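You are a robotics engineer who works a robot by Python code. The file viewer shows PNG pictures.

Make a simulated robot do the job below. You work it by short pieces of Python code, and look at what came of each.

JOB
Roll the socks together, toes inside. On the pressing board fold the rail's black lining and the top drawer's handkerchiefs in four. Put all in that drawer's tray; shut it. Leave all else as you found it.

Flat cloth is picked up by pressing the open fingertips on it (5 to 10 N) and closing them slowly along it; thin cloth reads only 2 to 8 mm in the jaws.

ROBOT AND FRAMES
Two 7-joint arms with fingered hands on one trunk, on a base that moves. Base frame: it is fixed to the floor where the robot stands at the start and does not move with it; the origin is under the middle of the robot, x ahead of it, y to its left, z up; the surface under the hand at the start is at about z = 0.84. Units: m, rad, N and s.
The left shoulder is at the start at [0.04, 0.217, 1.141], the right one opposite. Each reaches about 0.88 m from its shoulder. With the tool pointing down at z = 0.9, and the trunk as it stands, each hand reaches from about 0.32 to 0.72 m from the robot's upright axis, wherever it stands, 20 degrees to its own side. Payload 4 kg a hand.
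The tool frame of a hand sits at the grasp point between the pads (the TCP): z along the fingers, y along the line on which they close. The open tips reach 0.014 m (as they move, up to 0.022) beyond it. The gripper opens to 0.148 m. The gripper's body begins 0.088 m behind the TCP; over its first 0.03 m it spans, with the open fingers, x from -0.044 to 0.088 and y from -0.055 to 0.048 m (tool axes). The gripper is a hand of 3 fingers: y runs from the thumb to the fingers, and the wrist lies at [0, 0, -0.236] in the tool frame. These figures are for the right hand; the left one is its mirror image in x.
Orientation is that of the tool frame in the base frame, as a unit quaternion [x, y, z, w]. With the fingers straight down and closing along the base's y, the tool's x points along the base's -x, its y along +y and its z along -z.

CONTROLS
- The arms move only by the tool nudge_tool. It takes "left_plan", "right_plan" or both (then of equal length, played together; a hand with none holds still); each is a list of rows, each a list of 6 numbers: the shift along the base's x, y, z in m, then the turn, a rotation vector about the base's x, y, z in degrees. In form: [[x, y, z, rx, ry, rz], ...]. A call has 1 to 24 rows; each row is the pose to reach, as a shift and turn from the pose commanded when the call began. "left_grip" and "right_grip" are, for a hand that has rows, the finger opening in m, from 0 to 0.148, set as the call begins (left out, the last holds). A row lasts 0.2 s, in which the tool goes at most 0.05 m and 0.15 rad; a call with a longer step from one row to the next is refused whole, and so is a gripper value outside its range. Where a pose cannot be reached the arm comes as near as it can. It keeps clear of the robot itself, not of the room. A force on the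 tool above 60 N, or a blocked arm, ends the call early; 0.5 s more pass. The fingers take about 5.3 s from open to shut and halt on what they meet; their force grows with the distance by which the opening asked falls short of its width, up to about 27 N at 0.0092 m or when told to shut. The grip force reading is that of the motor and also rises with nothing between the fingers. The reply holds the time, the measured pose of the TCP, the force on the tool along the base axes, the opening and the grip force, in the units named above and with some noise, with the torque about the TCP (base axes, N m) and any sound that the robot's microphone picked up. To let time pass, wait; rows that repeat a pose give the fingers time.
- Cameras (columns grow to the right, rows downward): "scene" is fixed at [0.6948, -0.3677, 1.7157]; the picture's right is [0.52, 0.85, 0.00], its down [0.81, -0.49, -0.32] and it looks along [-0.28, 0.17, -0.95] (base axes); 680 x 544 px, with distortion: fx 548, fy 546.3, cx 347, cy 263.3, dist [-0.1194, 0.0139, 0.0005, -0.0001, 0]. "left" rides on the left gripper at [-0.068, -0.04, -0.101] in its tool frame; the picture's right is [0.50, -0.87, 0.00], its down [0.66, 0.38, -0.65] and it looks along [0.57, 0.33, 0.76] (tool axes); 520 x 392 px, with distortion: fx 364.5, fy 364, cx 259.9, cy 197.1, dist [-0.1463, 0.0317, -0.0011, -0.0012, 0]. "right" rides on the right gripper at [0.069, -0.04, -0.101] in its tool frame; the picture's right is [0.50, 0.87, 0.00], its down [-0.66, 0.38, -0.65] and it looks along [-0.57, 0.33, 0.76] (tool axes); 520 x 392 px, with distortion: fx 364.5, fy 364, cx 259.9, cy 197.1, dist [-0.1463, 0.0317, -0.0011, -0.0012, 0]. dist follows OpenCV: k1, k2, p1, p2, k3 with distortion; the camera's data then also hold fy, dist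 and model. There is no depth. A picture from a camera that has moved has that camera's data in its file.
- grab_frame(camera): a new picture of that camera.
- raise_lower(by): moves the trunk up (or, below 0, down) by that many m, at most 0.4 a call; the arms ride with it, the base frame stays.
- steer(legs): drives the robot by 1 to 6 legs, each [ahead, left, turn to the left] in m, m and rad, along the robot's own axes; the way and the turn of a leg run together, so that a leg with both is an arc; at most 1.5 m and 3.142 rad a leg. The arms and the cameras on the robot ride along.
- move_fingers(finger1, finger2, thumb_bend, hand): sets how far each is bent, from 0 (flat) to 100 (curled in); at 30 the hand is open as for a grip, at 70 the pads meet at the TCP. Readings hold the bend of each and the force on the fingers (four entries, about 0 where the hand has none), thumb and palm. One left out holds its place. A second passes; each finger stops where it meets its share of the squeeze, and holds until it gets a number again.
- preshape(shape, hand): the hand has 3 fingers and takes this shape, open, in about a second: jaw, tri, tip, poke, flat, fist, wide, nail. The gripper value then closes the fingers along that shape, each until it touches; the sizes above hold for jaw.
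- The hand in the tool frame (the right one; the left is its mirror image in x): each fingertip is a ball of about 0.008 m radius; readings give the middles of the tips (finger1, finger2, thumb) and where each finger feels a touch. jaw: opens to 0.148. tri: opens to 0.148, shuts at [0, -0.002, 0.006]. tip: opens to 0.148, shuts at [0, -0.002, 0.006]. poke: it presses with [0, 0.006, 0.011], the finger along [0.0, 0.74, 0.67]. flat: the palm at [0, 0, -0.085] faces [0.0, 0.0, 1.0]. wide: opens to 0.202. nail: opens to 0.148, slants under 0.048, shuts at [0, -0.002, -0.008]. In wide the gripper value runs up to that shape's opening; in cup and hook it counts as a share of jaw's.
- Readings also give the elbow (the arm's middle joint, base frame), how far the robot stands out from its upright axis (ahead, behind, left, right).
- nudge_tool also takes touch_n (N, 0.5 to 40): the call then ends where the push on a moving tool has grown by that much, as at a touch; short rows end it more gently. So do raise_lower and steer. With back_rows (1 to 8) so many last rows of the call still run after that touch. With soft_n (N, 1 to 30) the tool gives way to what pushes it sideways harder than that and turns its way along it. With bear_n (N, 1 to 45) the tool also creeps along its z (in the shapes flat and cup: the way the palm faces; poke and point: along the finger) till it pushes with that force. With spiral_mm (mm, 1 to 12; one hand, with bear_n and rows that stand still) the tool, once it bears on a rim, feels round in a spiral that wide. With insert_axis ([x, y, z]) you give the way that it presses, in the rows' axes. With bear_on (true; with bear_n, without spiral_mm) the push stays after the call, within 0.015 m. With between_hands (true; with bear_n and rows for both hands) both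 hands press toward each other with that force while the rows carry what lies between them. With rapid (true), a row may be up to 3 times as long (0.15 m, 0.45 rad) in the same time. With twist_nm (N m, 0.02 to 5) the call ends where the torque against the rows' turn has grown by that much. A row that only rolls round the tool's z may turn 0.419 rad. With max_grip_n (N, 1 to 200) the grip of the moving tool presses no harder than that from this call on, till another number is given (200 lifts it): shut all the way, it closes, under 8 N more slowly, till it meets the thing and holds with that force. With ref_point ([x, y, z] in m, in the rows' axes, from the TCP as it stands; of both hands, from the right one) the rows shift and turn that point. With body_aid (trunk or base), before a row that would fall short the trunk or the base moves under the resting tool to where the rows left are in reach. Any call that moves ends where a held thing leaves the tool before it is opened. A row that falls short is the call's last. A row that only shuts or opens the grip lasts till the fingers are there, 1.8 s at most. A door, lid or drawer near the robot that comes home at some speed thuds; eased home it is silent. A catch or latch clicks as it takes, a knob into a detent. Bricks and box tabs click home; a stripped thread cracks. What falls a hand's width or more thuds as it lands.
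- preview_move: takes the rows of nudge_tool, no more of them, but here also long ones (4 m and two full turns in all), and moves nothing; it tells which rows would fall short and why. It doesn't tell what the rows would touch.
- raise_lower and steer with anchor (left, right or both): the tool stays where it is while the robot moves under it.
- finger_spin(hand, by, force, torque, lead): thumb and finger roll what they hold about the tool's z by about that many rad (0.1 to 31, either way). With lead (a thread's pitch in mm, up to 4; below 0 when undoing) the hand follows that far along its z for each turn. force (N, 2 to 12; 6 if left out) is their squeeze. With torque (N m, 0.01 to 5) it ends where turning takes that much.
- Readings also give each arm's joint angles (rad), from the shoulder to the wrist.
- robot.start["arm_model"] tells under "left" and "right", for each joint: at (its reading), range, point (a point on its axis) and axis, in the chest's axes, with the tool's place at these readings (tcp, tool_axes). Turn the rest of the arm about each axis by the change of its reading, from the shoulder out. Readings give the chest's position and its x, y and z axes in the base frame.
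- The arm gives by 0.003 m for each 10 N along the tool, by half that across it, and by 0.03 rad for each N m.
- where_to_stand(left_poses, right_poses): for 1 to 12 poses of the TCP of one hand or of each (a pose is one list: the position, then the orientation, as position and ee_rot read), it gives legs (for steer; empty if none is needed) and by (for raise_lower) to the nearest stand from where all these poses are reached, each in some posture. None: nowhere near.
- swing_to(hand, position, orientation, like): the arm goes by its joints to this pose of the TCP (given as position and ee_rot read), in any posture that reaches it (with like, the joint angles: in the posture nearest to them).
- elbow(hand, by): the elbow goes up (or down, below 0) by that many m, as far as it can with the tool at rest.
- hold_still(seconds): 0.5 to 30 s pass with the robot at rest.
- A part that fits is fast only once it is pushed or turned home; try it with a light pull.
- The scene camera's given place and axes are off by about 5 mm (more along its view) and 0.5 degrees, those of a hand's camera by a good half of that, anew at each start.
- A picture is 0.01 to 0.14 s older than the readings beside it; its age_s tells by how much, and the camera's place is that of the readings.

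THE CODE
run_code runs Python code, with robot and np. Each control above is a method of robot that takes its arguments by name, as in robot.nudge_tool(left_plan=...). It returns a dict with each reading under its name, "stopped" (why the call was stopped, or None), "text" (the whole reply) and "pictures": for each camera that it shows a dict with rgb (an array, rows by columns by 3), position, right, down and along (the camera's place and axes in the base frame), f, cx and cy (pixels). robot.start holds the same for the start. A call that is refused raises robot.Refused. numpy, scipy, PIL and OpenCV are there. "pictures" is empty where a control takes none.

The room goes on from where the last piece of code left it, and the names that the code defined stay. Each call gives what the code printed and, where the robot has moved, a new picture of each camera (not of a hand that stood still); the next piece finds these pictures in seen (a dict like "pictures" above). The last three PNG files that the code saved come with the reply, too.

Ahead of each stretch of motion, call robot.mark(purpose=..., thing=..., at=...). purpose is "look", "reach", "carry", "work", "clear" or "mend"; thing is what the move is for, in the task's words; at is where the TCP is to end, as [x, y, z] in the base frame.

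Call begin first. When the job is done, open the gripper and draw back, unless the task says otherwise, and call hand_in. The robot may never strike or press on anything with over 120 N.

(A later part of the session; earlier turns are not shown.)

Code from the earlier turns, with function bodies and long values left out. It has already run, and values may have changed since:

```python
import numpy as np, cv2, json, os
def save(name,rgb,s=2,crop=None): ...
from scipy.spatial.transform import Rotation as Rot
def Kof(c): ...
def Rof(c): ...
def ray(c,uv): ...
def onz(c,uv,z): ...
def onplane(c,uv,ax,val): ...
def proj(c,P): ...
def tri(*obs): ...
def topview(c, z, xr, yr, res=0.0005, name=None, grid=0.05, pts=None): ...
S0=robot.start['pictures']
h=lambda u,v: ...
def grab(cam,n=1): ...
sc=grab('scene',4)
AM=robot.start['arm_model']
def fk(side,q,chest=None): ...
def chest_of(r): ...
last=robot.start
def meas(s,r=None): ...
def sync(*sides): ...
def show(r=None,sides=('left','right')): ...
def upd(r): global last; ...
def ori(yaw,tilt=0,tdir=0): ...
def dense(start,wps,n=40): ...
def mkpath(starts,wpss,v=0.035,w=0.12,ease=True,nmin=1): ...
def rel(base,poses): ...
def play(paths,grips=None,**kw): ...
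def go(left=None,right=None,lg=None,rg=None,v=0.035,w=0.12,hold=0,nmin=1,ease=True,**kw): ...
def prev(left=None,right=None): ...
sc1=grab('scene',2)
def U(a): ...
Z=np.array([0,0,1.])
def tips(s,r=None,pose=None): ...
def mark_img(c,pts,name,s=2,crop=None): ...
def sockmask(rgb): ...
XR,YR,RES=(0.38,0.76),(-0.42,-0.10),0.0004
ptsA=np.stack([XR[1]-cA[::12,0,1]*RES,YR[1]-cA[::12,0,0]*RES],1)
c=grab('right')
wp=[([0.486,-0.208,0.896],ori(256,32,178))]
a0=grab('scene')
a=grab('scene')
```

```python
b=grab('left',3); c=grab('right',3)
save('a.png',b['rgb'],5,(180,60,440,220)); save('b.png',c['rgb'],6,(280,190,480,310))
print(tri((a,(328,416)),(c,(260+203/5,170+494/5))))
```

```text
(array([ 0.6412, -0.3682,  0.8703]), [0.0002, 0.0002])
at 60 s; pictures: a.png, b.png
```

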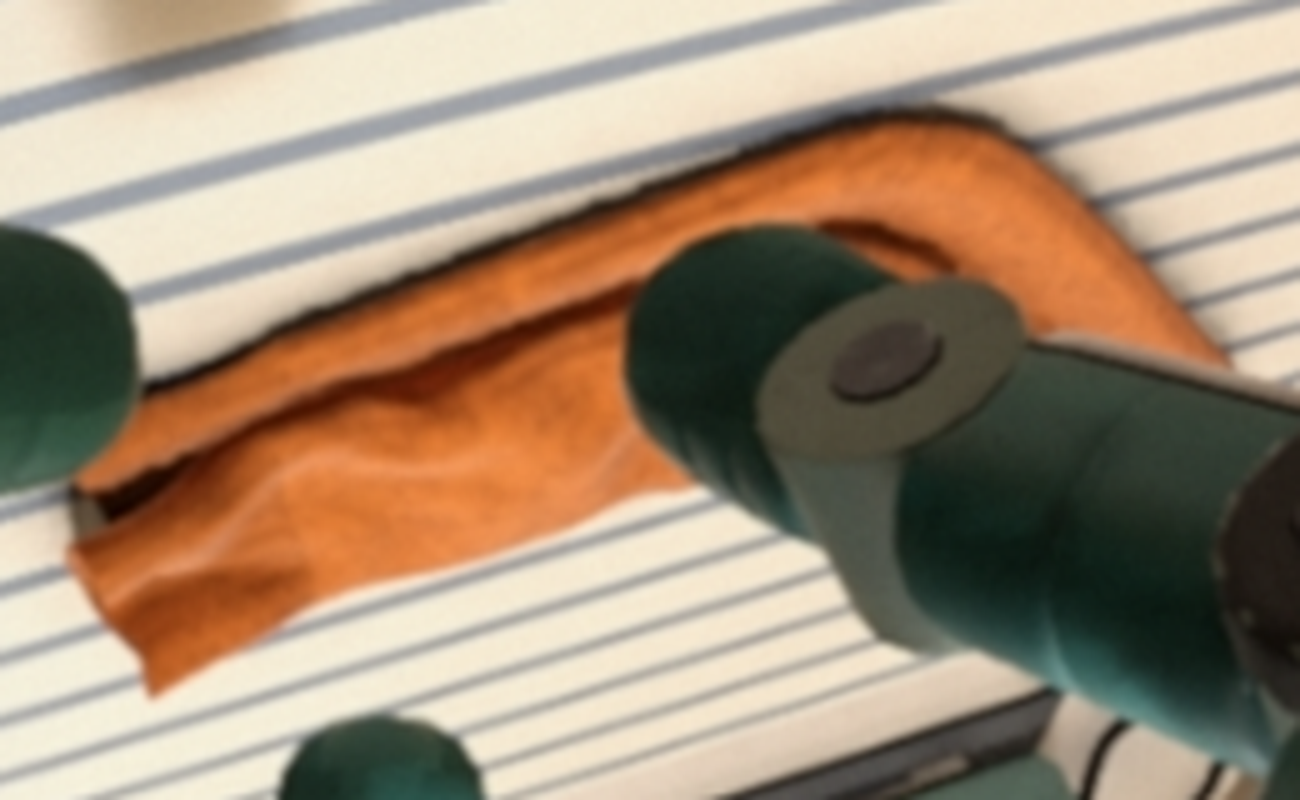

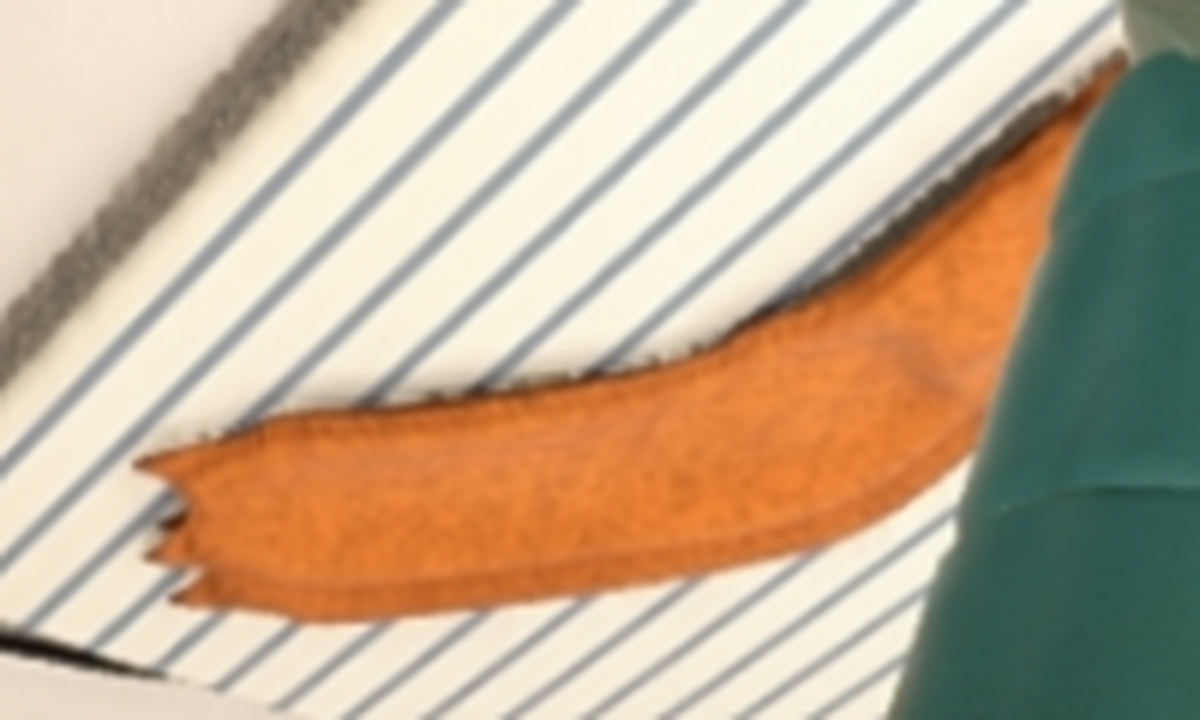

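```python
from scipy.optimize import least_squares
def ik(side,p,R,q0,chest,wreg=0.01):
    lo,hi=np.array(AM[side]['range']).T
    def f(q):
        t,Rt,pts,ax=fk(side,q,chest)
        return np.r_[(t-p)*10,Rot.from_matrix(Rt@R.as_matrix().T).as_rotvec()*2,wreg*(q-q0)]
    s=least_squares(f,np.clip(q0,lo+0.021,hi-0.021),bounds=(lo+0.02,hi-0.02))
    e=f(s.x); return s.x,np.linalg.norm(e[:3])/10,np.degrees(np.linalg.norm(e[3:6])/2)
def track(side,poses,q0=None,chest=None,verbose=True,step=0.04):
    chest=chest or chest_of(last); q=np.array(q0 if q0 is not None else last[side+'_joint angles'],float)
    t,Rt,_,_=fk(side,q,chest); cur=(t,Rot.from_matrix(Rt))
    for p,R in poses:
        p=np.array(p,float)
        for pp,RR in mkpath({'a':cur},{'a':[(p,R)]},v=step,w=0.2,ease=False)['a']: q,ep,er=ik(side,pp,RR,q,chest)
        cur=(p,R); pts=fk(side,q,chest)[2]
        if verbose: print(p.round(2),'err %.3f %.1f'%(ep,er),'q',q.round(2),'elb',pts[3].round(2),'wr',pts[5].round(2))
    return q
print('right, sideways to +y')
P=[0.53,-0.2,0.9]
poses=[(P,ori(85,t,85)) for t in (0,-30,-55,-20,20,45,60,70)]
track('right',poses); prev(right=poses)
print('left, sideways to -y')
P=[0.53,-0.1,0.9]
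poses=[(P,ori(265,t,-95)) for t in (0,-30,-55,-20,20,45,60,70)]
track('left',poses); prev(left=poses)
```

```text
right, sideways to +y
[ 0.53 -0.2   0.9 ] err 0.089 21.5 q [-1.13  2.55  1.01  2.05 -1.66  0.91  2.68] elb [ 0.34 -0.58  1.26] wr [ 0.45 -0.35  1.15]
[ 0.53 -0.2   0.9 ] err 0.058 8.6 q [-1.13  2.55  0.86  2.   -1.24  0.47  2.49] elb [ 0.34 -0.58  1.26] wr [ 0.47 -0.38  1.12]
[ 0.53 -0.2   0.9 ] err 0.051 5.8 q [-1.13  2.55  0.67  1.97  0.28  0.28  1.03] elb [ 0.34 -0.59  1.25] wr [ 0.47 -0.42  1.07]
[ 0.53 -0.2   0.9 ] err 0.066 12.2 q [-1.13  2.55  0.92  2.01 -1.44  0.62  2.62] elb [ 0.34 -0.58  1.26] wr [ 0.46 -0.37  1.13]
[ 0.53 -0.2   0.9 ] err 0.115 32.4 q [-1.13  2.55  1.07  2.08 -1.81  1.15  2.65] elb [ 0.34 -0.58  1.26] wr [ 0.45 -0.34  1.17]
[ 0.53 -0.2   0.9 ] err 0.149 46.9 q [-1.13  2.55  1.12  2.12 -1.97  1.41  2.57] elb [ 0.34 -0.58  1.26] wr [ 0.43 -0.33  1.18]
[ 0.53 -0.2   0.9 ] err 0.171 55.7 q [-1.13  2.55  1.14  2.15 -2.07  1.56  2.5 ] elb [ 0.34 -0.58  1.27] wr [ 0.42 -0.33  1.18]
[ 0.53 -0.2   0.9 ] err 0.186 61.5 q [-1.13  2.55  1.15  2.18 -2.15  1.66  2.43] elb [ 0.34 -0.58  1.27] wr [ 0.42 -0.33  1.18]
right hand would fall short: row 1, 2, 3, 4, 5, 6, 7, 8 (row 1: joint 1, 2 at its end (1 is at the shoulder); short by 0.161 m and 0.0 rad; no clear posture reaches the last pose from here; it does with the base 0.0 m ahead and 0.1 to the left and the trunk moved by -0.15; it does with the tool turned by [0.524, -0.052, 0.0] rad about the base axes; with body_aid the robot looks for a place from which the rows are in reach)
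right fingertips at the last pose, as now bent (base frame): [[0.459, -0.183, 0.861], [0.6, -0.195, 0.862], [0.526, -0.23, 0.977]]
left, sideways to -y
[ 0.53 -0.1   0.9 ] err 0.000 0.0 q [ 1.55  0.47 -1.56  1.77 -2.21  1.92  2.24] elb [0.45 0.17 1.13] wr [ 0.53 -0.1   1.14]
[ 0.53 -0.1   0.9 ] err 0.000 0.0 q [ 1.25  0.72 -1.22  1.83 -1.96  1.55  2.15] elb [0.4  0.25 1.06] wr [0.54 0.02 1.1 ]
[ 0.53 -0.1   0.9 ] err 0.000 0.0 q [ 0.94  0.8  -0.96  1.75 -1.61  1.29  1.87] elb [0.35 0.28 1.  ] wr [0.55 0.09 1.04]
[ 0.53 -0.1   0.9 ] err 0.000 0.0 q [ 1.36  0.65 -1.33  1.83 -2.07  1.69  2.2 ] elb [0.42 0.23 1.08] wr [ 0.54 -0.02  1.12]
[ 0.53 -0.1   0.9 ] err 0.000 0.0 q [ 1.68  0.24 -1.8   1.64 -2.27  2.12  2.21] elb [0.46 0.09 1.17] wr [ 0.52 -0.18  1.12]
[ 0.53 -0.1   0.9 ] err 0.000 0.0 q [ 1.76 -0.08 -2.12  1.4  -2.29  2.32  2.08] elb [ 0.45 -0.02  1.19] wr [ 0.52 -0.27  1.07]
[ 0.53 -0.1   0.9 ] err 0.000 0.0 q [ 1.74 -0.28 -2.35  1.23 -2.28  2.44  1.93] elb [ 0.43 -0.09  1.18] wr [ 0.51 -0.3   1.02]
[ 0.53 -0.1   0.9 ] err 0.000 0.0 q [ 1.68 -0.38 -2.48  1.09 -2.42  2.63  1.72] elb [ 0.42 -0.12  1.15] wr [ 0.51 -0.32  0.98]
every row is in reach
left fingertips at the last pose, as now bent (base frame): [[0.506, -0.097, 0.882], [0.555, -0.101, 0.882], [0.531, -0.084, 0.923]]
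at 60 s; pictures: scene
```

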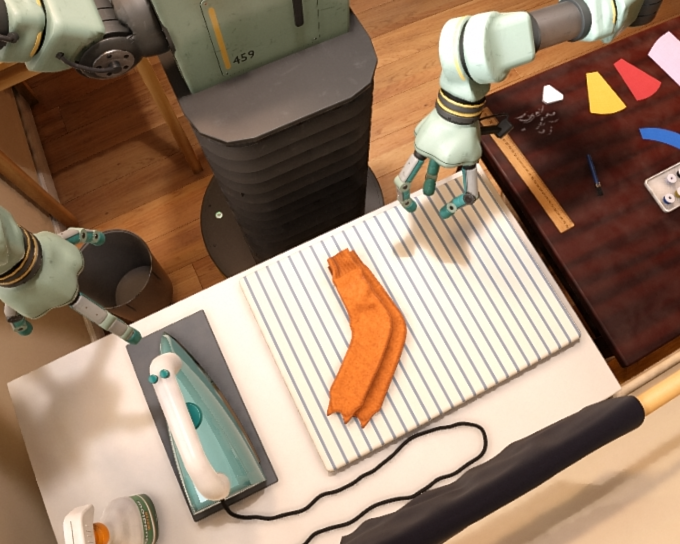

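```python
ch=chest_of(last); q0=np.array(last['right_joint angles'])
Pt=np.array([0.6385,-0.319,0.]); tgt=(Pt+Z*0.99+[-0.03,-0.02,0],ori(-53))
rng=np.random.default_rng(0); sols=[]
lo,hi=np.array(AM['right']['range']).T
for i in range(120):
    g=rng.uniform(lo,hi); g[0]=rng.uniform(1.3,2.3); g[1]=rng.uniform(0.2,1.2)
    q,ep,er=ik('right',tgt[0],tgt[1],g,ch,0.003)
    if ep<0.002 and er<1: sols.append(q)
sols=np.array(sols); 
for q in sols:
    pts=fk('right',q,ch)[2]
    if 1.2<pts[3][2]<1.36: print(q.round(2),pts[3].round(2))
# the bar seen on the right wall
```

```text
[ 1.91  0.37 -1.93  1.28 -1.73  1.74 -2.  ] [ 0.39 -0.51  1.25]
[ 2.05  0.3  -2.22  1.28  2.62 -1.52  2.03] [ 0.38 -0.49  1.29]
[ 2.03  0.31 -2.17  1.28  2.59 -1.56  2.06] [ 0.38 -0.49  1.28]
[ 2.17  0.17 -2.55  1.28 -1.01  1.31 -2.1 ] [ 0.37 -0.44  1.33]
[ 2.06  0.29 -2.24  1.28  2.63 -1.51  2.02] [ 0.38 -0.48  1.29]
[ 2.09  0.27 -2.31  1.28  2.68 -1.46  1.96] [ 0.38 -0.48  1.3 ]
[ 1.81  0.4  -1.74  1.28  2.42 -1.9   2.32] [ 0.39 -0.51  1.22]
[ 2.01  0.32 -2.14  1.28 -1.5   1.58 -2.  ] [ 0.38 -0.49  1.28]
[ 2.02  0.32 -2.16  1.28 -1.48  1.57 -2.  ] [ 0.38 -0.49  1.28]
[ 2.17  0.17 -2.55  1.28 -1.01  1.31 -2.1 ] [ 0.37 -0.44  1.33]
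[ 2.17  0.18 -2.52  1.28  2.84 -1.32  1.8 ] [ 0.37 -0.45  1.33]
[ 1.76  0.4  -1.63  1.28  2.39 -2.    2.38] [ 0.39 -0.52  1.2 ]
[ 1.98  0.34 -2.06  1.28  2.54 -1.64  2.13] [ 0.38 -0.5   1.27]
[ 1.99  0.33 -2.1   1.28  2.55 -1.61  2.11] [ 0.38 -0.5   1.27]
[ 2.17  0.18 -2.52  1.28  2.84 -1.32  1.8 ] [ 0.37 -0.45  1.33]
[ 2.11  0.25 -2.36  1.28  2.71 -1.43  1.93] [ 0.38 -0.47  1.31]
[ 2.17  0.18 -2.52  1.28  2.84 -1.32  1.8 ] [ 0.37 -0.45  1.33]
[ 1.99  0.33 -2.1   1.28 -1.54  1.61 -1.99] [ 0.38 -0.5   1.27]
[ 1.87  0.38 -1.84  1.28 -1.83  1.81 -2.02] [ 0.39 -0.51  1.24]
[ 2.17  0.17 -2.55  1.28 -1.01  1.31 -2.1 ] [ 0.37 -0.44  1.33]
[ 2.17  0.17 -2.55  1.28 -1.01  1.31 -2.1 ] [ 0.37 -0.44  1.33]
[ 1.97  0.35 -2.04  1.28 -1.61  1.66 -1.99] [ 0.38 -0.5   1.26]
[ 1.86  0.39 -1.82  1.28  2.44 -1.83  2.28] [ 0.39 -0.51  1.23]
[ 2.04  0.31 -2.19  1.28 -1.45  1.54 -2.  ] [ 0.38 -0.49  1.29]
[ 2.01  0.32 -2.14  1.28 -1.51  1.58 -2.  ] [ 0.38 -0.49  1.28]
[ 1.88  0.38 -1.87  1.28  2.46 -1.79  2.25] [ 0.39 -0.51  1.24]
[ 1.94  0.36 -1.99  1.28 -1.67  1.7  -2.  ] [ 0.39 -0.5   1.26]
[ 1.92  0.37 -1.95  1.28 -1.71  1.72 -2.  ] [ 0.39 -0.51  1.25]
[ 2.08  0.27 -2.3   1.28 -1.32  1.47 -2.02] [ 0.38 -0.48  1.3 ]
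[ 2.17  0.17 -2.55  1.28 -1.01  1.31 -2.1 ] [ 0.37 -0.44  1.33]
[ 1.95  0.36 -2.    1.28  2.51 -1.69  2.17] [ 0.38 -0.5   1.26]
[ 2.1   0.25 -2.35  1.28 -1.26  1.43 -2.03] [ 0.38 -0.47  1.31]
[ 2.15  0.2  -2.49  1.28 -1.09  1.35 -2.07] [ 0.37 -0.45  1.32]
at 60 s; pictures: none, as the robot has not moved
```

```python
q1=np.array([1.92,0.37,-1.95,1.28,-1.71,1.72,-2.0])
for t in np.linspace(0,1,11):
    q=q0+(q1-q0)*t; p,Rt,pts,_=fk('right',q,ch); print(round(t,1),'tcp',p.round(2),'z',Rt[:,2].round(2),'elb',pts[3].round(2),'wr',pts[5].round(2))
print('skirting',[onz(sc,uv,0.0) for uv in [(95,335),(62,230),(35,130)]])
print('table right end',onz(sc,(8,384),0.843),onz(sc,(55,544),0.843))
print('bench',[onz(sc1,(165,55),z) for z in (0.4,0.6,0.75)],onz(sc1,(195,172),0))
```

```text
0.0 tcp [ 0.38 -0.55  1.08] z [ 0.  0. -1.] elb [ 0.12 -0.63  1.4 ] wr [ 0.37 -0.55  1.31]
0.1 tcp [ 0.36 -0.61  1.07] z [ 0.11  0.13 -0.98] elb [ 0.06 -0.68  1.35] wr [ 0.34 -0.64  1.3 ]
0.2 tcp [ 0.36 -0.65  1.04] z [ 0.2   0.27 -0.94] elb [ 0.03 -0.71  1.28] wr [ 0.31 -0.71  1.26]
0.3 tcp [ 0.37 -0.65  0.99] z [ 0.24  0.42 -0.88] elb [ 0.03 -0.73  1.21] wr [ 0.31 -0.75  1.2 ]
0.4 tcp [ 0.39 -0.62  0.95] z [ 0.22  0.55 -0.81] elb [ 0.06 -0.74  1.14] wr [ 0.34 -0.75  1.14]
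0.5 tcp [ 0.43 -0.57  0.91] z [ 0.16  0.64 -0.75] elb [ 0.12 -0.73  1.1 ] wr [ 0.4  -0.72  1.09]
0.6 tcp [ 0.48 -0.51  0.9 ] z [ 0.06  0.67 -0.74] elb [ 0.19 -0.71  1.08] wr [ 0.46 -0.66  1.07]
0.7 tcp [ 0.52 -0.44  0.9 ] z [-0.04  0.62 -0.78] elb [ 0.26 -0.68  1.09] wr [ 0.53 -0.59  1.08]
0.8 tcp [ 0.55 -0.39  0.91] z [-0.11  0.49 -0.86] elb [ 0.32 -0.63  1.12] wr [ 0.57 -0.5   1.12]
0.9 tcp [ 0.58 -0.35  0.94] z [-0.1   0.28 -0.96] elb [ 0.37 -0.57  1.18] wr [ 0.6  -0.42  1.17]
1.0 tcp [ 0.61 -0.34  0.99] z [ 0.    0.01 -1.  ] elb [ 0.39 -0.51  1.25] wr [ 0.61 -0.34  1.23]
skirting [array([-0.0204, -0.8916,  0.    ]), array([-0.4293, -0.8501,  0.    ]), array([-0.8828, -0.7973,  0.    ])]
table right end [ 0.3298 -0.7992  0.843 ] [ 0.5958 -0.8276  0.843 ]
bench [array([-0.5454, -0.2565,  0.4   ]), array([-0.3569, -0.2734,  0.6   ]), array([-0.2155, -0.286 ,  0.75  ])] [-0.3797 -0.3454  0.    ]
at 60 s; pictures: none, as the robot has not moved
```

```python
def seg(a,b,n,r): return [(a+(b-a)*t,r) for t in np.linspace(0,1,n)]
def arm_spheres(side,q,ch,w=0.148):
    p,Rt,pts,_=fk(side,q,ch); m=-1 if side=='left' else 1; S=[]
    S+=seg(pts[1],pts[3],5,0.065)+seg(pts[3],pts[5],5,0.06)+[(pts[5],0.085),(pts[3],0.08)]
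    for z in (-0.18,-0.13): S.append((p+Rt@[0,0,z],0.055))
    S.append((p+Rt@[0.069*m,-0.04,-0.108],0.022))
    r=w/2+0.008
    for an in (-90,30,150):
        d=np.array([np.cos(np.radians(an)),np.sin(np.radians(an)),0]); S.append((p+Rt@(d*r+[0,0,0.006]),0.009)); S.append((p+Rt@(d*(0.04+0.3*r)+[0,0,-0.035]),0.012))
    return S
def dbox(p,c,hs,yaw=-0.083):
    q=Rot.from_euler('z',-yaw).apply(p-np.array(c)); d=np.abs(q)-np.array(hs); return np.linalg.norm(np.maximum(d,0))+min(d.max(),0)
OBS={'handle':([0.565,-0.541,0.92],[0.105,0.022,0.075]),'iron':([0.535,-0.538,0.88],[0.14,0.062,0.04]),'bottle':([0.645,-0.70,0.97],[0.06,0.045,0.125]),
     'wall':([0.0,-1.39,1.2],[2,0.5,1.3]),'top':([0.60,-0.37,0.80],[0.235,0.455,0.043]),'board':([0.565,-0.17,0.85],[0.175,0.23,0.012]),
     'lining':([0.78,-0.30,1.29],[0.022,0.125,0.09]),'rail':([0.785,-0.2,1.36],[0.015,0.5,0.015])}
def clear(side,q,ch,w=0.148,skip=()):
    S=arm_spheres(side,q,ch,w); return {k:min(dbox(p,*v)-r for p,r in S) for k,v in OBS.items() if k not in skip}
def swingcheck(q0,q1,w=0.148):
    C=[clear('right',q0+(q1-q0)*t,ch,w) for t in np.linspace(0,1,13)]; P=np.array([fk('right',q0+(q1-q0)*t,ch)[0] for t in np.linspace(0,1,21)])
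    d=P[-1]-P[0]; d/=np.linalg.norm(d); dev=np.linalg.norm((P-P[0])-np.outer((P-P[0])@d,d),axis=1).max()
    return {k:round(min(c[k] for c in C),3) for k in C[0]},round(P[:,2].min(),3),round(dev,3)
for P,R in [([0.55,-0.36,1.15],ori(-53)),([0.50,-0.36,1.20],ori(-53)),([0.55,-0.36,1.2],ori(-53,20,180)),([0.55,-0.36,1.2],ori(-80,20,180)),([0.55,-0.36,1.15],ori(-53,25,200)),([0.50,-0.30,1.15],ori(-53))]:
    for g3 in (-1.95,-2.4):
        g=q1.copy(); g[2]=g3
        q,ep,er=ik('right',np.array(P),R,g,ch,0.01); print(P,q.round(2),round(ep,3),swingcheck(q0,q))
```

```text
[0.55, -0.36, 1.15] [ 2.25  0.43 -1.97  1.33 -1.64  2.02 -2.17] 0.0 ({'handle': np.float64(-0.021), 'iron': np.float64(-0.003), 'bottle': np.float64(0.04), 'wall': np.float64(0.072), 'top': np.float64(0.074), 'board': np.float64(0.127), 'lining': np.float64(0.1), 'rail': np.float64(0.104)}, np.float64(0.985), np.float64(0.116))
[0.55, -0.36, 1.15] [ 2.32  0.4  -2.11  1.33 -1.49  1.91 -2.17] 0.0 ({'handle': np.float64(-0.017), 'iron': np.float64(-0.006), 'bottle': np.float64(0.033), 'wall': np.float64(0.073), 'top': np.float64(0.071), 'board': np.float64(0.114), 'lining': np.float64(0.099), 'rail': np.float64(0.103)}, np.float64(0.982), np.float64(0.119))
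[0.5, -0.36, 1.2] [ 2.38  0.48 -1.95  1.43 -1.61  2.12 -2.16] 0.0 ({'handle': np.float64(-0.01), 'iron': np.float64(0.034), 'bottle': np.float64(0.071), 'wall': np.float64(0.072), 'top': np.float64(0.107), 'board': np.float64(0.165), 'lining': np.float64(0.142), 'rail': np.float64(0.137)}, np.float64(1.017), np.float64(0.091))
[0.5, -0.36, 1.2] [ 2.46  0.44 -2.09  1.43 -1.46  2.01 -2.16] 0.0 ({'handle': np.float64(0.008), 'iron': np.float64(0.027), 'bottle': np.float64(0.072), 'wall': np.float64(0.072), 'top': np.float64(0.103), 'board': np.float64(0.149), 'lining': np.float64(0.14), 'rail': np.float64(0.134)}, np.float64(1.014), np.float64(0.097))
[0.55, -0.36, 1.2] [ 2.34  0.56 -1.84  1.6  -1.77  1.82 -1.88] 0.0 ({'handle': np.float64(-0.003), 'iron': np.float64(0.041), 'bottle': np.float64(0.068), 'wall': np.float64(0.072), 'top': np.float64(0.112), 'board': np.float64(0.182), 'lining': np.float64(0.116), 'rail': np.float64(0.169)}, np.float64(1.021), np.float64(0.093))
[0.55, -0.36, 1.2] [ 2.44  0.53 -2.    1.6  -1.62  1.68 -1.86] 0.0 ({'handle': np.float64(-0.008), 'iron': np.float64(0.032), 'bottle': np.float64(0.064), 'wall': np.float64(0.072), 'top': np.float64(0.108), 'board': np.float64(0.169), 'lining': np.float64(0.116), 'rail': np.float64(0.167)}, np.float64(1.02), np.float64(0.095))
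[0.55, -0.36, 1.2] [ 2.33  0.56 -1.81  1.6  -1.8   1.84 -1.41] 0.0 ({'handle': np.float64(-0.009), 'iron': np.float64(0.043), 'bottle': np.float64(0.065), 'wall': np.float64(0.072), 'top': np.float64(0.116), 'board': np.float64(0.188), 'lining': np.float64(0.117), 'rail': np.float64(0.158)}, np.float64(1.021), np.float64(0.093))
[0.55, -0.36, 1.2] [ 2.44  0.53 -1.99  1.6  -1.62  1.69 -1.39] 0.0 ({'handle': np.float64(-0.008), 'iron': np.float64(0.036), 'bottle': np.float64(0.075), 'wall': np.float64(0.072), 'top': np.float64(0.112), 'board': np.float64(0.167), 'lining': np.float64(0.117), 'rail': np.float64(0.16)}, np.float64(1.02), np.float64(0.095))
[0.55, -0.36, 1.15] [ 2.2   0.71 -1.74  1.8  -1.81  1.63 -1.69] 0.0 ({'handle': np.float64(-0.013), 'iron': np.float64(0.037), 'bottle': np.float64(0.078), 'wall': np.float64(0.073), 'top': np.float64(0.111), 'board': np.float64(0.164), 'lining': np.float64(0.119), 'rail': np.float64(0.199)}, np.float64(1.018), np.float64(0.085))
[0.55, -0.36, 1.15] [ 2.32  0.69 -1.93  1.8  -1.66  1.47 -1.67] 0.0 ({'handle': np.float64(-0.017), 'iron': np.float64(0.032), 'bottle': np.float64(0.085), 'wall': np.float64(0.072), 'top': np.float64(0.106), 'board': np.float64(0.161), 'lining': np.float64(0.119), 'rail': np.float64(0.198)}, np.float64(1.016), np.float64(0.086))
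[0.5, -0.3, 1.15] [ 2.26  0.41 -1.85  1.54 -1.6   1.98 -1.89] 0.0 ({'handle': np.float64(0.007), 'iron': np.float64(0.025), 'bottle': np.float64(0.082), 'wall': np.float64(0.072), 'top': np.float64(0.099), 'board': np.float64(0.131), 'lining': np.float64(0.14), 'rail': np.float64(0.146)}, np.float64(1.009), np.float64(0.09))
[0.5, -0.3, 1.15] [ 2.35  0.38 -2.    1.54 -1.45  1.85 -1.9 ] 0.0 ({'handle': np.float64(0.008), 'iron': np.float64(0.022), 'bottle': np.float64(0.079), 'wall': np.float64(0.073), 'top': np.float64(0.098), 'board': np.float64(0.119), 'lining': np.float64(0.137), 'rail': np.float64(0.145)}, np.float64(1.009), np.float64(0.089))
at 60 s; pictures: none, as the robot has not moved
```

```python
wp=[([0.41,-0.49,1.20],ori(85+40))]
prev(right=wp)
robot.mark(purpose='reach',thing='socks',at=wp[-1][0])
r=go(right=wp,rg=0.046,v=0.02,w=0.08); show(sides=['right'])
ch=chest_of(last); q0=np.array(last['right_joint angles'])
for P,R in [([0.55,-0.33,1.15],ori(-53)),([0.52,-0.33,1.18],ori(-53)),([0.55,-0.33,1.15],ori(-53,15,180))]:
    q,ep,er=ik('right',np.array(P),R,q1,ch,0.01); print(P,q.round(2),round(ep,3),swingcheck(q0,q,0.06))
```

```text
every row is in reach
right fingertips at the last pose, as now bent (base frame): [[0.327, -0.494, 1.196], [0.443, -0.413, 1.196], [0.456, -0.554, 1.196]]
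t 62.8 stopped None
right p [ 0.4091 -0.4873  1.2017] z [-0. -0. -1.] y [-0.57  0.82 -0.  ] F [-0.1, 0.1, 0.1] w 0.0454 gf 0.0 ff [0.0, 0.0, 0.0, 0.0, 0.1, 0.1] 
    q [-0.318, 2.423, 0.691, 1.733, -1.4, 1.967, 0.852] elb [0.156, -0.61, 1.407]
[0.55, -0.33, 1.15] [ 2.24  0.38 -1.94  1.32 -1.63  2.01 -2.11] 0.0 ({'handle': np.float64(0.006), 'iron': np.float64(0.08), 'bottle': np.float64(0.047), 'wall': np.float64(0.035), 'top': np.float64(0.157), 'board': np.float64(0.17), 'lining': np.float64(0.098), 'rail': np.float64(0.101)}, np.float64(1.042), np.float64(0.189))
[0.52, -0.33, 1.18] [ 2.31  0.41 -1.92  1.39 -1.61  2.07 -2.1 ] 0.0 ({'handle': np.float64(0.03), 'iron': np.float64(0.104), 'bottle': np.float64(0.058), 'wall': np.float64(0.042), 'top': np.float64(0.181), 'board': np.float64(0.199), 'lining': np.float64(0.124), 'rail': np.float64(0.118)}, np.float64(1.066), np.float64(0.158))
[0.55, -0.33, 1.15] [ 2.25  0.5  -1.84  1.63 -1.75  1.79 -1.79] 0.0 ({'handle': np.float64(0.026), 'iron': np.float64(0.097), 'bottle': np.float64(0.069), 'wall': np.float64(0.066), 'top': np.float64(0.174), 'board': np.float64(0.192), 'lining': np.float64(0.142), 'rail': np.float64(0.157)}, np.float64(1.056), np.float64(0.179))
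at 63 s; pictures: scene, right
```

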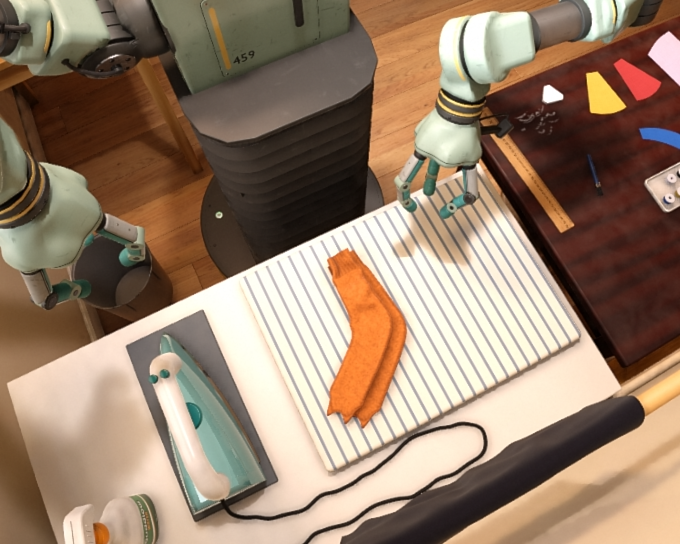

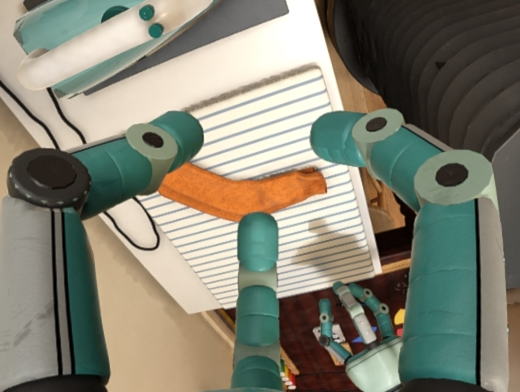

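```python
def handcam(side,p,R):
    c0=S0[side]; p0,R0=meas(side,robot.start); c=dict(c0)
    c['position']=R.apply(R0.inv().apply(c0['position']-p0))+p
    for k in ('right','down','along'): c[k]=R.apply(R0.inv().apply(c0[k]))
    return c
cc=handcam('left',np.array([0.6356,-0.2996,1.145]),ori(186,28,150))
for uv in [(335,392),(384,346),(384,372),(360,392)]: print(uv,onplane(cc,uv,1,-0.95),onplane(cc,uv,1,-0.85))
for P,R in [([0.52,-0.33,1.21],ori(-53,15,180)),([0.53,-0.33,1.21],ori(-53,25,180)),([0.50,-0.30,1.21],ori(-53,20,200)),([0.50,-0.33,1.19],ori(-53,15,160))]:
    q,ep,er=ik('right',np.array(P),R,q1,ch,0.01); print(P,q.round(2),round(ep,3),swingcheck(q0,q,0.05))
```

```text
(335, 392) [ 0.5522 -0.95    1.1072] [ 0.5623 -0.85    1.1237]
(384, 346) [ 0.6783 -0.95    1.092 ] [ 0.6715 -0.85    1.1105]
(384, 372) [ 0.6486 -0.95    1.1297] [ 0.6458 -0.85    1.1432]
(360, 392) [ 0.591  -0.95    1.1332] [ 0.5959 -0.85    1.1462]
[0.52, -0.33, 1.21] [ 2.38  0.5  -1.83  1.59 -1.7   1.91 -1.87] 0.0 ({'handle': np.float64(0.061), 'iron': np.float64(0.135), 'bottle': np.float64(0.087), 'wall': np.float64(0.062), 'top': np.float64(0.212), 'board': np.float64(0.234), 'lining': np.float64(0.162), 'rail': np.float64(0.169)}, np.float64(1.09), np.float64(0.134))
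[0.53, -0.33, 1.21] [ 2.37  0.55 -1.77  1.74 -1.81  1.79 -1.71] 0.0 ({'handle': np.float64(0.065), 'iron': np.float64(0.138), 'bottle': np.float64(0.101), 'wall': np.float64(0.073), 'top': np.float64(0.215), 'board': np.float64(0.24), 'lining': np.float64(0.171), 'rail': np.float64(0.186)}, np.float64(1.09), np.float64(0.137))
[0.5, -0.3, 1.21] [ 2.34  0.56 -1.7   1.74 -1.68  1.8  -1.67] 0.0 ({'handle': np.float64(0.079), 'iron': np.float64(0.153), 'bottle': np.float64(0.112), 'wall': np.float64(0.073), 'top': np.float64(0.229), 'board': np.float64(0.249), 'lining': np.float64(0.185), 'rail': np.float64(0.196)}, np.float64(1.107), np.float64(0.111))
[0.5, -0.33, 1.19] [ 2.39  0.48 -1.85  1.7  -1.73  1.93 -1.8 ] 0.0 ({'handle': np.float64(0.056), 'iron': np.float64(0.129), 'bottle': np.float64(0.091), 'wall': np.float64(0.072), 'top': np.float64(0.206), 'board': np.float64(0.221), 'lining': np.float64(0.174), 'rail': np.float64(0.184)}, np.float64(1.083), np.float64(0.135))
at 63 s; pictures: none, as the robot has not moved
```

```python
chU=(ch[0]+Z*0.13,ch[1])
P=[0.53,-0.1,0.9]
poses=[(P,ori(265,t,-95)) for t in (0,-30,-55,-20,20,45,60,70)]
track('left',poses,chest=chU)
print('right')
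for P,R in [([0.55,-0.32,1.20],ori(-53,10,180)),([0.57,-0.32,1.17],ori(-53,10,180))]:
    q,ep,er=ik('right',np.array(P),R,q1,chU,0.01); ch0=ch; ch=chU; print(P,q.round(2),round(ep,3),swingcheck(q0,q,0.05)); ch=ch0
track('right',[(Pt+Z*0.88,ori(-53)),([0.55,-0.25,1.14],ori(-65,10,200)),([0.52,-0.02,0.9],ori(-83,0,0)),([0.52,-0.05,0.9],ori(-83,65,-83))],q0=q,chest=chU)
```

```text
[ 0.53 -0.1   0.9 ] err 0.000 0.0 q [ 1.29  0.45 -1.6   1.68 -2.38  1.75  2.27] elb [0.44 0.16 1.18] wr [ 0.53 -0.1   1.14]
[ 0.53 -0.1   0.9 ] err 0.000 0.0 q [ 1.01  0.68 -1.26  1.7  -2.06  1.35  2.07] elb [0.38 0.24 1.12] wr [0.54 0.02 1.1 ]
[ 0.53 -0.1   0.9 ] err 0.000 0.0 q [ 0.74  0.72 -1.    1.54 -1.61  1.19  1.61] elb [0.33 0.26 1.07] wr [0.55 0.09 1.04]
[ 0.53 -0.1   0.9 ] err 0.000 0.0 q [ 1.09  0.62 -1.34  1.72 -2.22  1.51  2.16] elb [0.4  0.22 1.13] wr [ 0.54 -0.02  1.12]
[ 0.53 -0.1   0.9 ] err 0.000 0.0 q [ 1.4   0.22 -1.81  1.53 -2.47  2.    2.26] elb [0.46 0.08 1.2 ] wr [ 0.52 -0.18  1.12]
[ 0.53 -0.1   0.9 ] err 0.000 0.0 q [ 1.44 -0.11 -2.13  1.2  -2.48  2.24  2.12] elb [ 0.45 -0.04  1.21] wr [ 0.52 -0.27  1.07]
[ 0.53 -0.1   0.9 ] err 0.000 0.0 q [ 1.39 -0.32 -2.38  0.91 -2.47  2.38  1.92] elb [ 0.42 -0.1   1.19] wr [ 0.51 -0.3   1.02]
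[ 0.53 -0.1   0.9 ] err 0.003 0.9 q [ 1.26 -0.38 -2.4   0.71 -2.84  2.68  1.58] elb [ 0.39 -0.12  1.15] wr [ 0.51 -0.32  0.98]
right
[0.55, -0.32, 1.2] [ 2.11  0.49 -1.85  1.68 -1.78  1.71 -1.69] 0.0 ({'handle': np.float64(0.116), 'iron': np.float64(0.19), 'bottle': np.float64(0.122), 'wall': np.float64(0.072), 'top': np.float64(0.267), 'board': np.float64(0.264), 'lining': np.float64(0.139), 'rail': np.float64(0.144)}, np.float64(1.143), np.float64(0.209))
[0.57, -0.32, 1.17] [ 2.04  0.47 -1.87  1.64 -1.81  1.66 -1.69] 0.0 ({'handle': np.float64(0.091), 'iron': np.float64(0.165), 'bottle': np.float64(0.101), 'wall': np.float64(0.068), 'top': np.float64(0.242), 'board': np.float64(0.236), 'lining': np.float64(0.123), 'rail': np.float64(0.13)}, np.float64(1.118), np.float64(0.225))
[ 0.64 -0.32  0.88] err 0.000 0.0 q [ 1.46  0.21 -1.95  0.96 -1.82  1.39 -1.95] elb [ 0.42 -0.45  1.22] wr [ 0.64 -0.32  1.12]
[ 0.55 -0.25  1.14] err 0.000 0.0 q [ 1.94  0.38 -1.78  1.7  -1.85  1.61 -1.28] elb [ 0.38 -0.51  1.39] wr [ 0.51 -0.26  1.37]
[ 0.52 -0.02  0.9 ] err 0.000 0.0 q [ 1.44 -0.31 -1.88  1.   -1.97  1.51 -0.89] elb [ 0.41 -0.26  1.22] wr [ 0.52 -0.02  1.14]
[ 0.52 -0.05  0.9 ] err 0.000 0.0 q [ 0.87  0.21 -1.22  1.21 -1.46  1.05 -1.62] elb [ 0.34 -0.45  1.05] wr [ 0.55 -0.26  1.  ]
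at 63 s; pictures: none, as the robot has not moved
```

```python
robot.mark(purpose='reach',thing='socks',at=[0.54,-0.32,1.24])
r=upd(robot.raise_lower(by=0.13)); sync()
ch=chest_of(last); q0=np.array(last['right_joint angles'])
P,R=np.array([0.54,-0.32,1.24]),ori(-53,10,180)
q,ep,er=ik('right',P,R,q1,ch,0.01); print(q.round(2),swingcheck(q0,q,0.05))
r=upd(robot.swing_to(hand='right',position=list(P),orientation=list(R.as_quat()),like=[float(x) for x in q])); sync(); show(); print(r['text'][:300])
```

```text
[ 2.18  0.49 -1.84  1.66 -1.74  1.78 -1.75] ({'handle': np.float64(0.139), 'iron': np.float64(0.214), 'bottle': np.float64(0.14), 'wall': np.float64(0.071), 'top': np.float64(0.291), 'board': np.float64(0.293), 'lining': np.float64(0.145), 'rail': np.float64(0.151)}, np.float64(1.169), np.float64(0.189))
Traceback (most recent call last):
  File "code32", line 7, in <module>
    r=upd(robot.swing_to(hand='right',position=list(P),orientation=list(R.as_quat()),like=[float(x) for x in q])); sync(); show(); print(r['text'][:300])
          ~~~~~~~~~~~~~~^^^^^^^^^^^^^^^^^^^^^^^^^^^^^^^^^^^^^^^^^^^^^^^^^^^^^^^^^^^^^^^^^^^^^^^^^^^^^^^^^^^^^^^^
Refused: it found no way there; nothing moved
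at 65 s; pictures: scene, right, left
```

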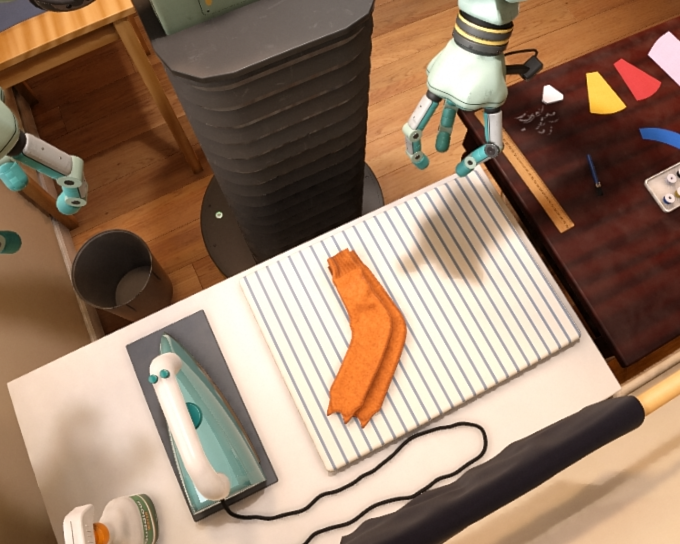

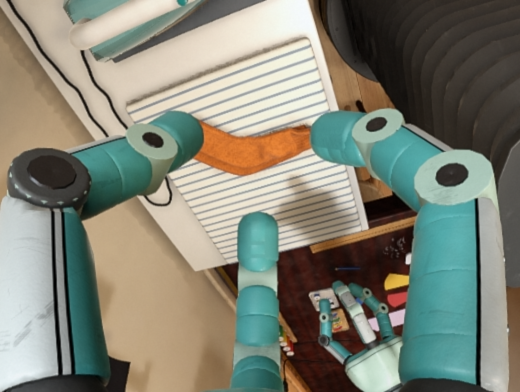

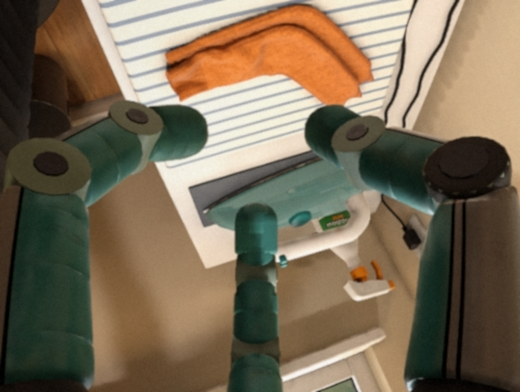

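```python
res=[]
z0=meas('right')[0][2]
for x in (0.45,0.52,0.58):
  for y in (-0.34,-0.40,-0.46):
    for z in (1.10,1.16,1.22):
      for tl,td in ((0,0),(25,180),(25,240)):
        for g3 in (-1.3,-1.9):
            g=q1.copy(); g[2]=g3
            P=np.array([x,y,z]); R=ori(-53,tl,td); q,ep,er=ik('right',P,R,g,ch,0.01)
            if ep>0.002: continue
            Ps=np.array([fk('right',q0+(q-q0)*t,ch)[0] for t in np.linspace(0,1,15)]); d=Ps[-1]-Ps[0]; d/=np.linalg.norm(d)
            dev=np.linalg.norm((Ps-Ps[0])-np.outer((Ps-Ps[0])@d,d),axis=1).max(); sink=min(z,z0)-Ps[:,2].min()
            if dev<0.19 and sink<0.04: res.append((P,tl,td,q,dev,sink))
print(len(res))
for P,tl,td,q,dev,sink in res[:40]:
    c=swingcheck(q0,q,0.05); print(P,tl,td,q.round(2),round(dev,3),round(sink,3),float(c[0]['handle']),float(c[0]['wall']),float(c[0]['bottle']))
b2=grab('left')
print('sill end',tri((cc,(384,346)),(b2,(385,338))))
save('a.png',b2['rgb'],5,(260,280,440,392))
```

```text
7
[ 0.45 -0.34  1.22] 0 0 [ 2.19  0.61 -1.81  1.9  -1.65  1.87 -1.68] 0.175 0.038 0.159 0.073 0.175
[ 0.45 -0.34  1.22] 25 240 [ 1.81  0.9  -1.3   2.11 -1.79  1.74 -1.55] 0.166 0.025 0.176 0.073 0.205
[ 0.45 -0.34  1.22] 25 240 [ 2.04  0.92 -1.61  2.11 -1.63  1.51 -1.52] 0.163 0.022 0.176 0.073 0.201
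[ 0.45 -0.4   1.22] 25 240 [ 1.83  1.04 -1.33  2.06 -1.76  1.77 -1.76] 0.177 0.022 0.182 0.072 0.198
[ 0.45 -0.4   1.22] 25 240 [ 2.08  1.05 -1.67  2.06 -1.6   1.58 -1.73] 0.179 0.022 0.181 0.072 0.197
[ 0.52 -0.34  1.22] 25 240 [ 1.81  0.8  -1.37  1.85 -1.82  1.73 -1.72] 0.185 0.039 0.157 0.072 0.158
[ 0.52 -0.34  1.22] 25 240 [ 2.    0.81 -1.65  1.85 -1.63  1.52 -1.69] 0.181 0.036 0.158 0.072 0.155
sill end (array([ 0.6631, -0.8254,  1.1247]), [0.0115, 0.0115])
at 65 s; pictures: a.png
```

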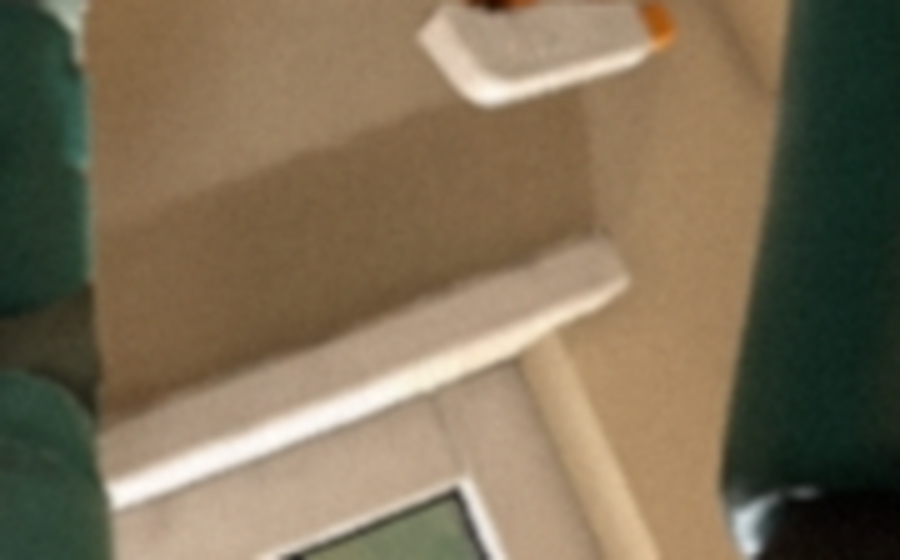

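```python
P,tl,td,q,_,_=res[2]; R=ori(-53,tl,td)
robot.mark(purpose='reach',thing='socks',at=list(P))
r=upd(robot.swing_to(hand='right',position=list(P),orientation=list(R.as_quat()),like=[float(x) for x in q])); sync(); show(); print(r['text'][:200])
```

```text
t 70.3 stopped None
left p [ 0.4601 -0.0792  1.1181] z [ 0.27 -0.32 -0.91] y [-0.92 -0.37 -0.14] F [1.4, 0.1, 0.5] w 0.0421 gf 0.0 ff [0.0, 0.0, 0.0, 0.1, 0.0, 0.0] 
    q [1.702, 0.806, -1.477, 2.382, -2.159, 1.587, 1.576] elb [0.389, 0.276, 1.31]
right p [ 0.4502 -0.3402  1.2202] z [ 0.21  0.37 -0.91] y [ 0.62 -0.77 -0.17] F [1.0, -0.5, 1.2] w 0.0454 gf 0.0 ff [0.0, 0.1, 0.0, 0.1, 0.0, 0.0] 
    q [2.065, 0.918, -1.621, 2.119, -1.613, 1.506, -1.513] elb [0.257, -0.664, 1.387]
time: 70.3
left_position: [0.4601, -0.0792, 1.1181]
left_ee_rot: [0.8, -0.56, 0.208, 0.057]
left_ft_force: [1.4, 0.1, 0.5]
left_wrist_torque: [0.06, 0.22, -0.06]
left_width: 0.0421
left_grasp_force: 0
at 70 s; pictures: scene, right
```

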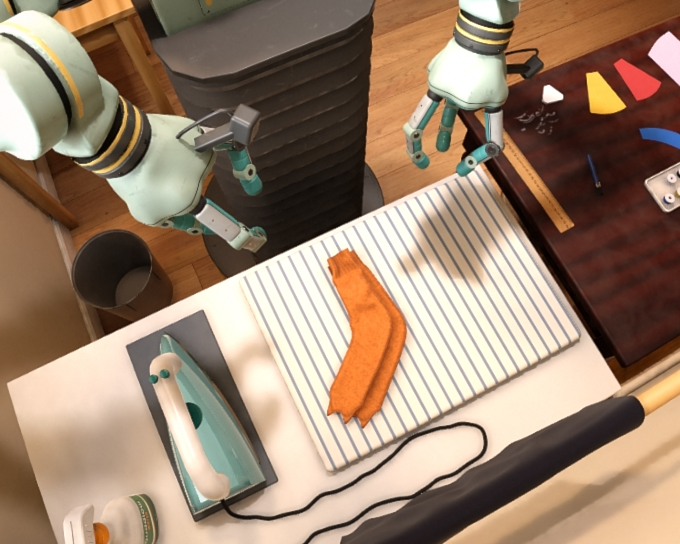

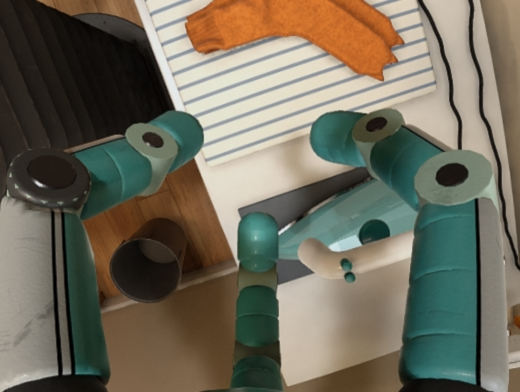

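```python
Rt_=ori(-53)
wl=[([0.49,0.05,1.08],ori(235,28,105)),([0.52,0.16,1.0],ori(255,35,85))]
wr=[([0.60,-0.325,1.02],ori(-53,6,240)),(Pt+Z*0.905,Rt_)]
prev(left=wl,right=wr)
robot.mark(purpose='reach',thing='socks',at=list(Pt+Z*0.905))
r=go(left=wl,right=wr,v=0.03); show()
c=grab('right'); T=tips('right'); G=T.copy(); G[:,2]=0.868
topview(c,0.870,(0.57,0.71),(-0.39,-0.25),0.0002,'top.png',grid=0.02,pts=G); mark_img(c,np.r_[T,G],'a.png')
```

```text
every row is in reach
left fingertips at the last pose, as now bent (base frame): [[0.493, 0.151, 1.001], [0.54, 0.14, 1.006], [0.526, 0.179, 0.979]]
right fingertips at the last pose, as now bent (base frame): [[0.669, -0.315, 0.899], [0.627, -0.346, 0.899], [0.62, -0.294, 0.899]]
t 74.7 stopped None
left p [0.5198 0.1603 1.0001] z [-0.04 -0.57 -0.82] y [-0.25 -0.79  0.56] F [-0.2, 0.2, 1.2] w 0.0421 gf 0.1 ff [0.0, 0.0, 0.0, 0.0, 0.1, 0.0] 
    q [1.318, 1.257, -1.468, 1.609, -1.492, 1.489, 1.175] elb [0.263, 0.382, 1.237]
right p [ 0.6385 -0.3188  0.9049] z [-0. -0. -1.] y [ 0.6 -0.8  0. ] F [-0.4, -0.5, 0.6] w 0.0454 gf 0.1 ff [0.1, 0.1, 0.1, 0.1, 0.0, 0.0] 
    q [1.522, 0.246, -1.963, 1.056, -1.813, 1.415, -1.916] elb [0.417, -0.466, 1.241]
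at 75 s; pictures: scene, right, left, top.png, a.png
```

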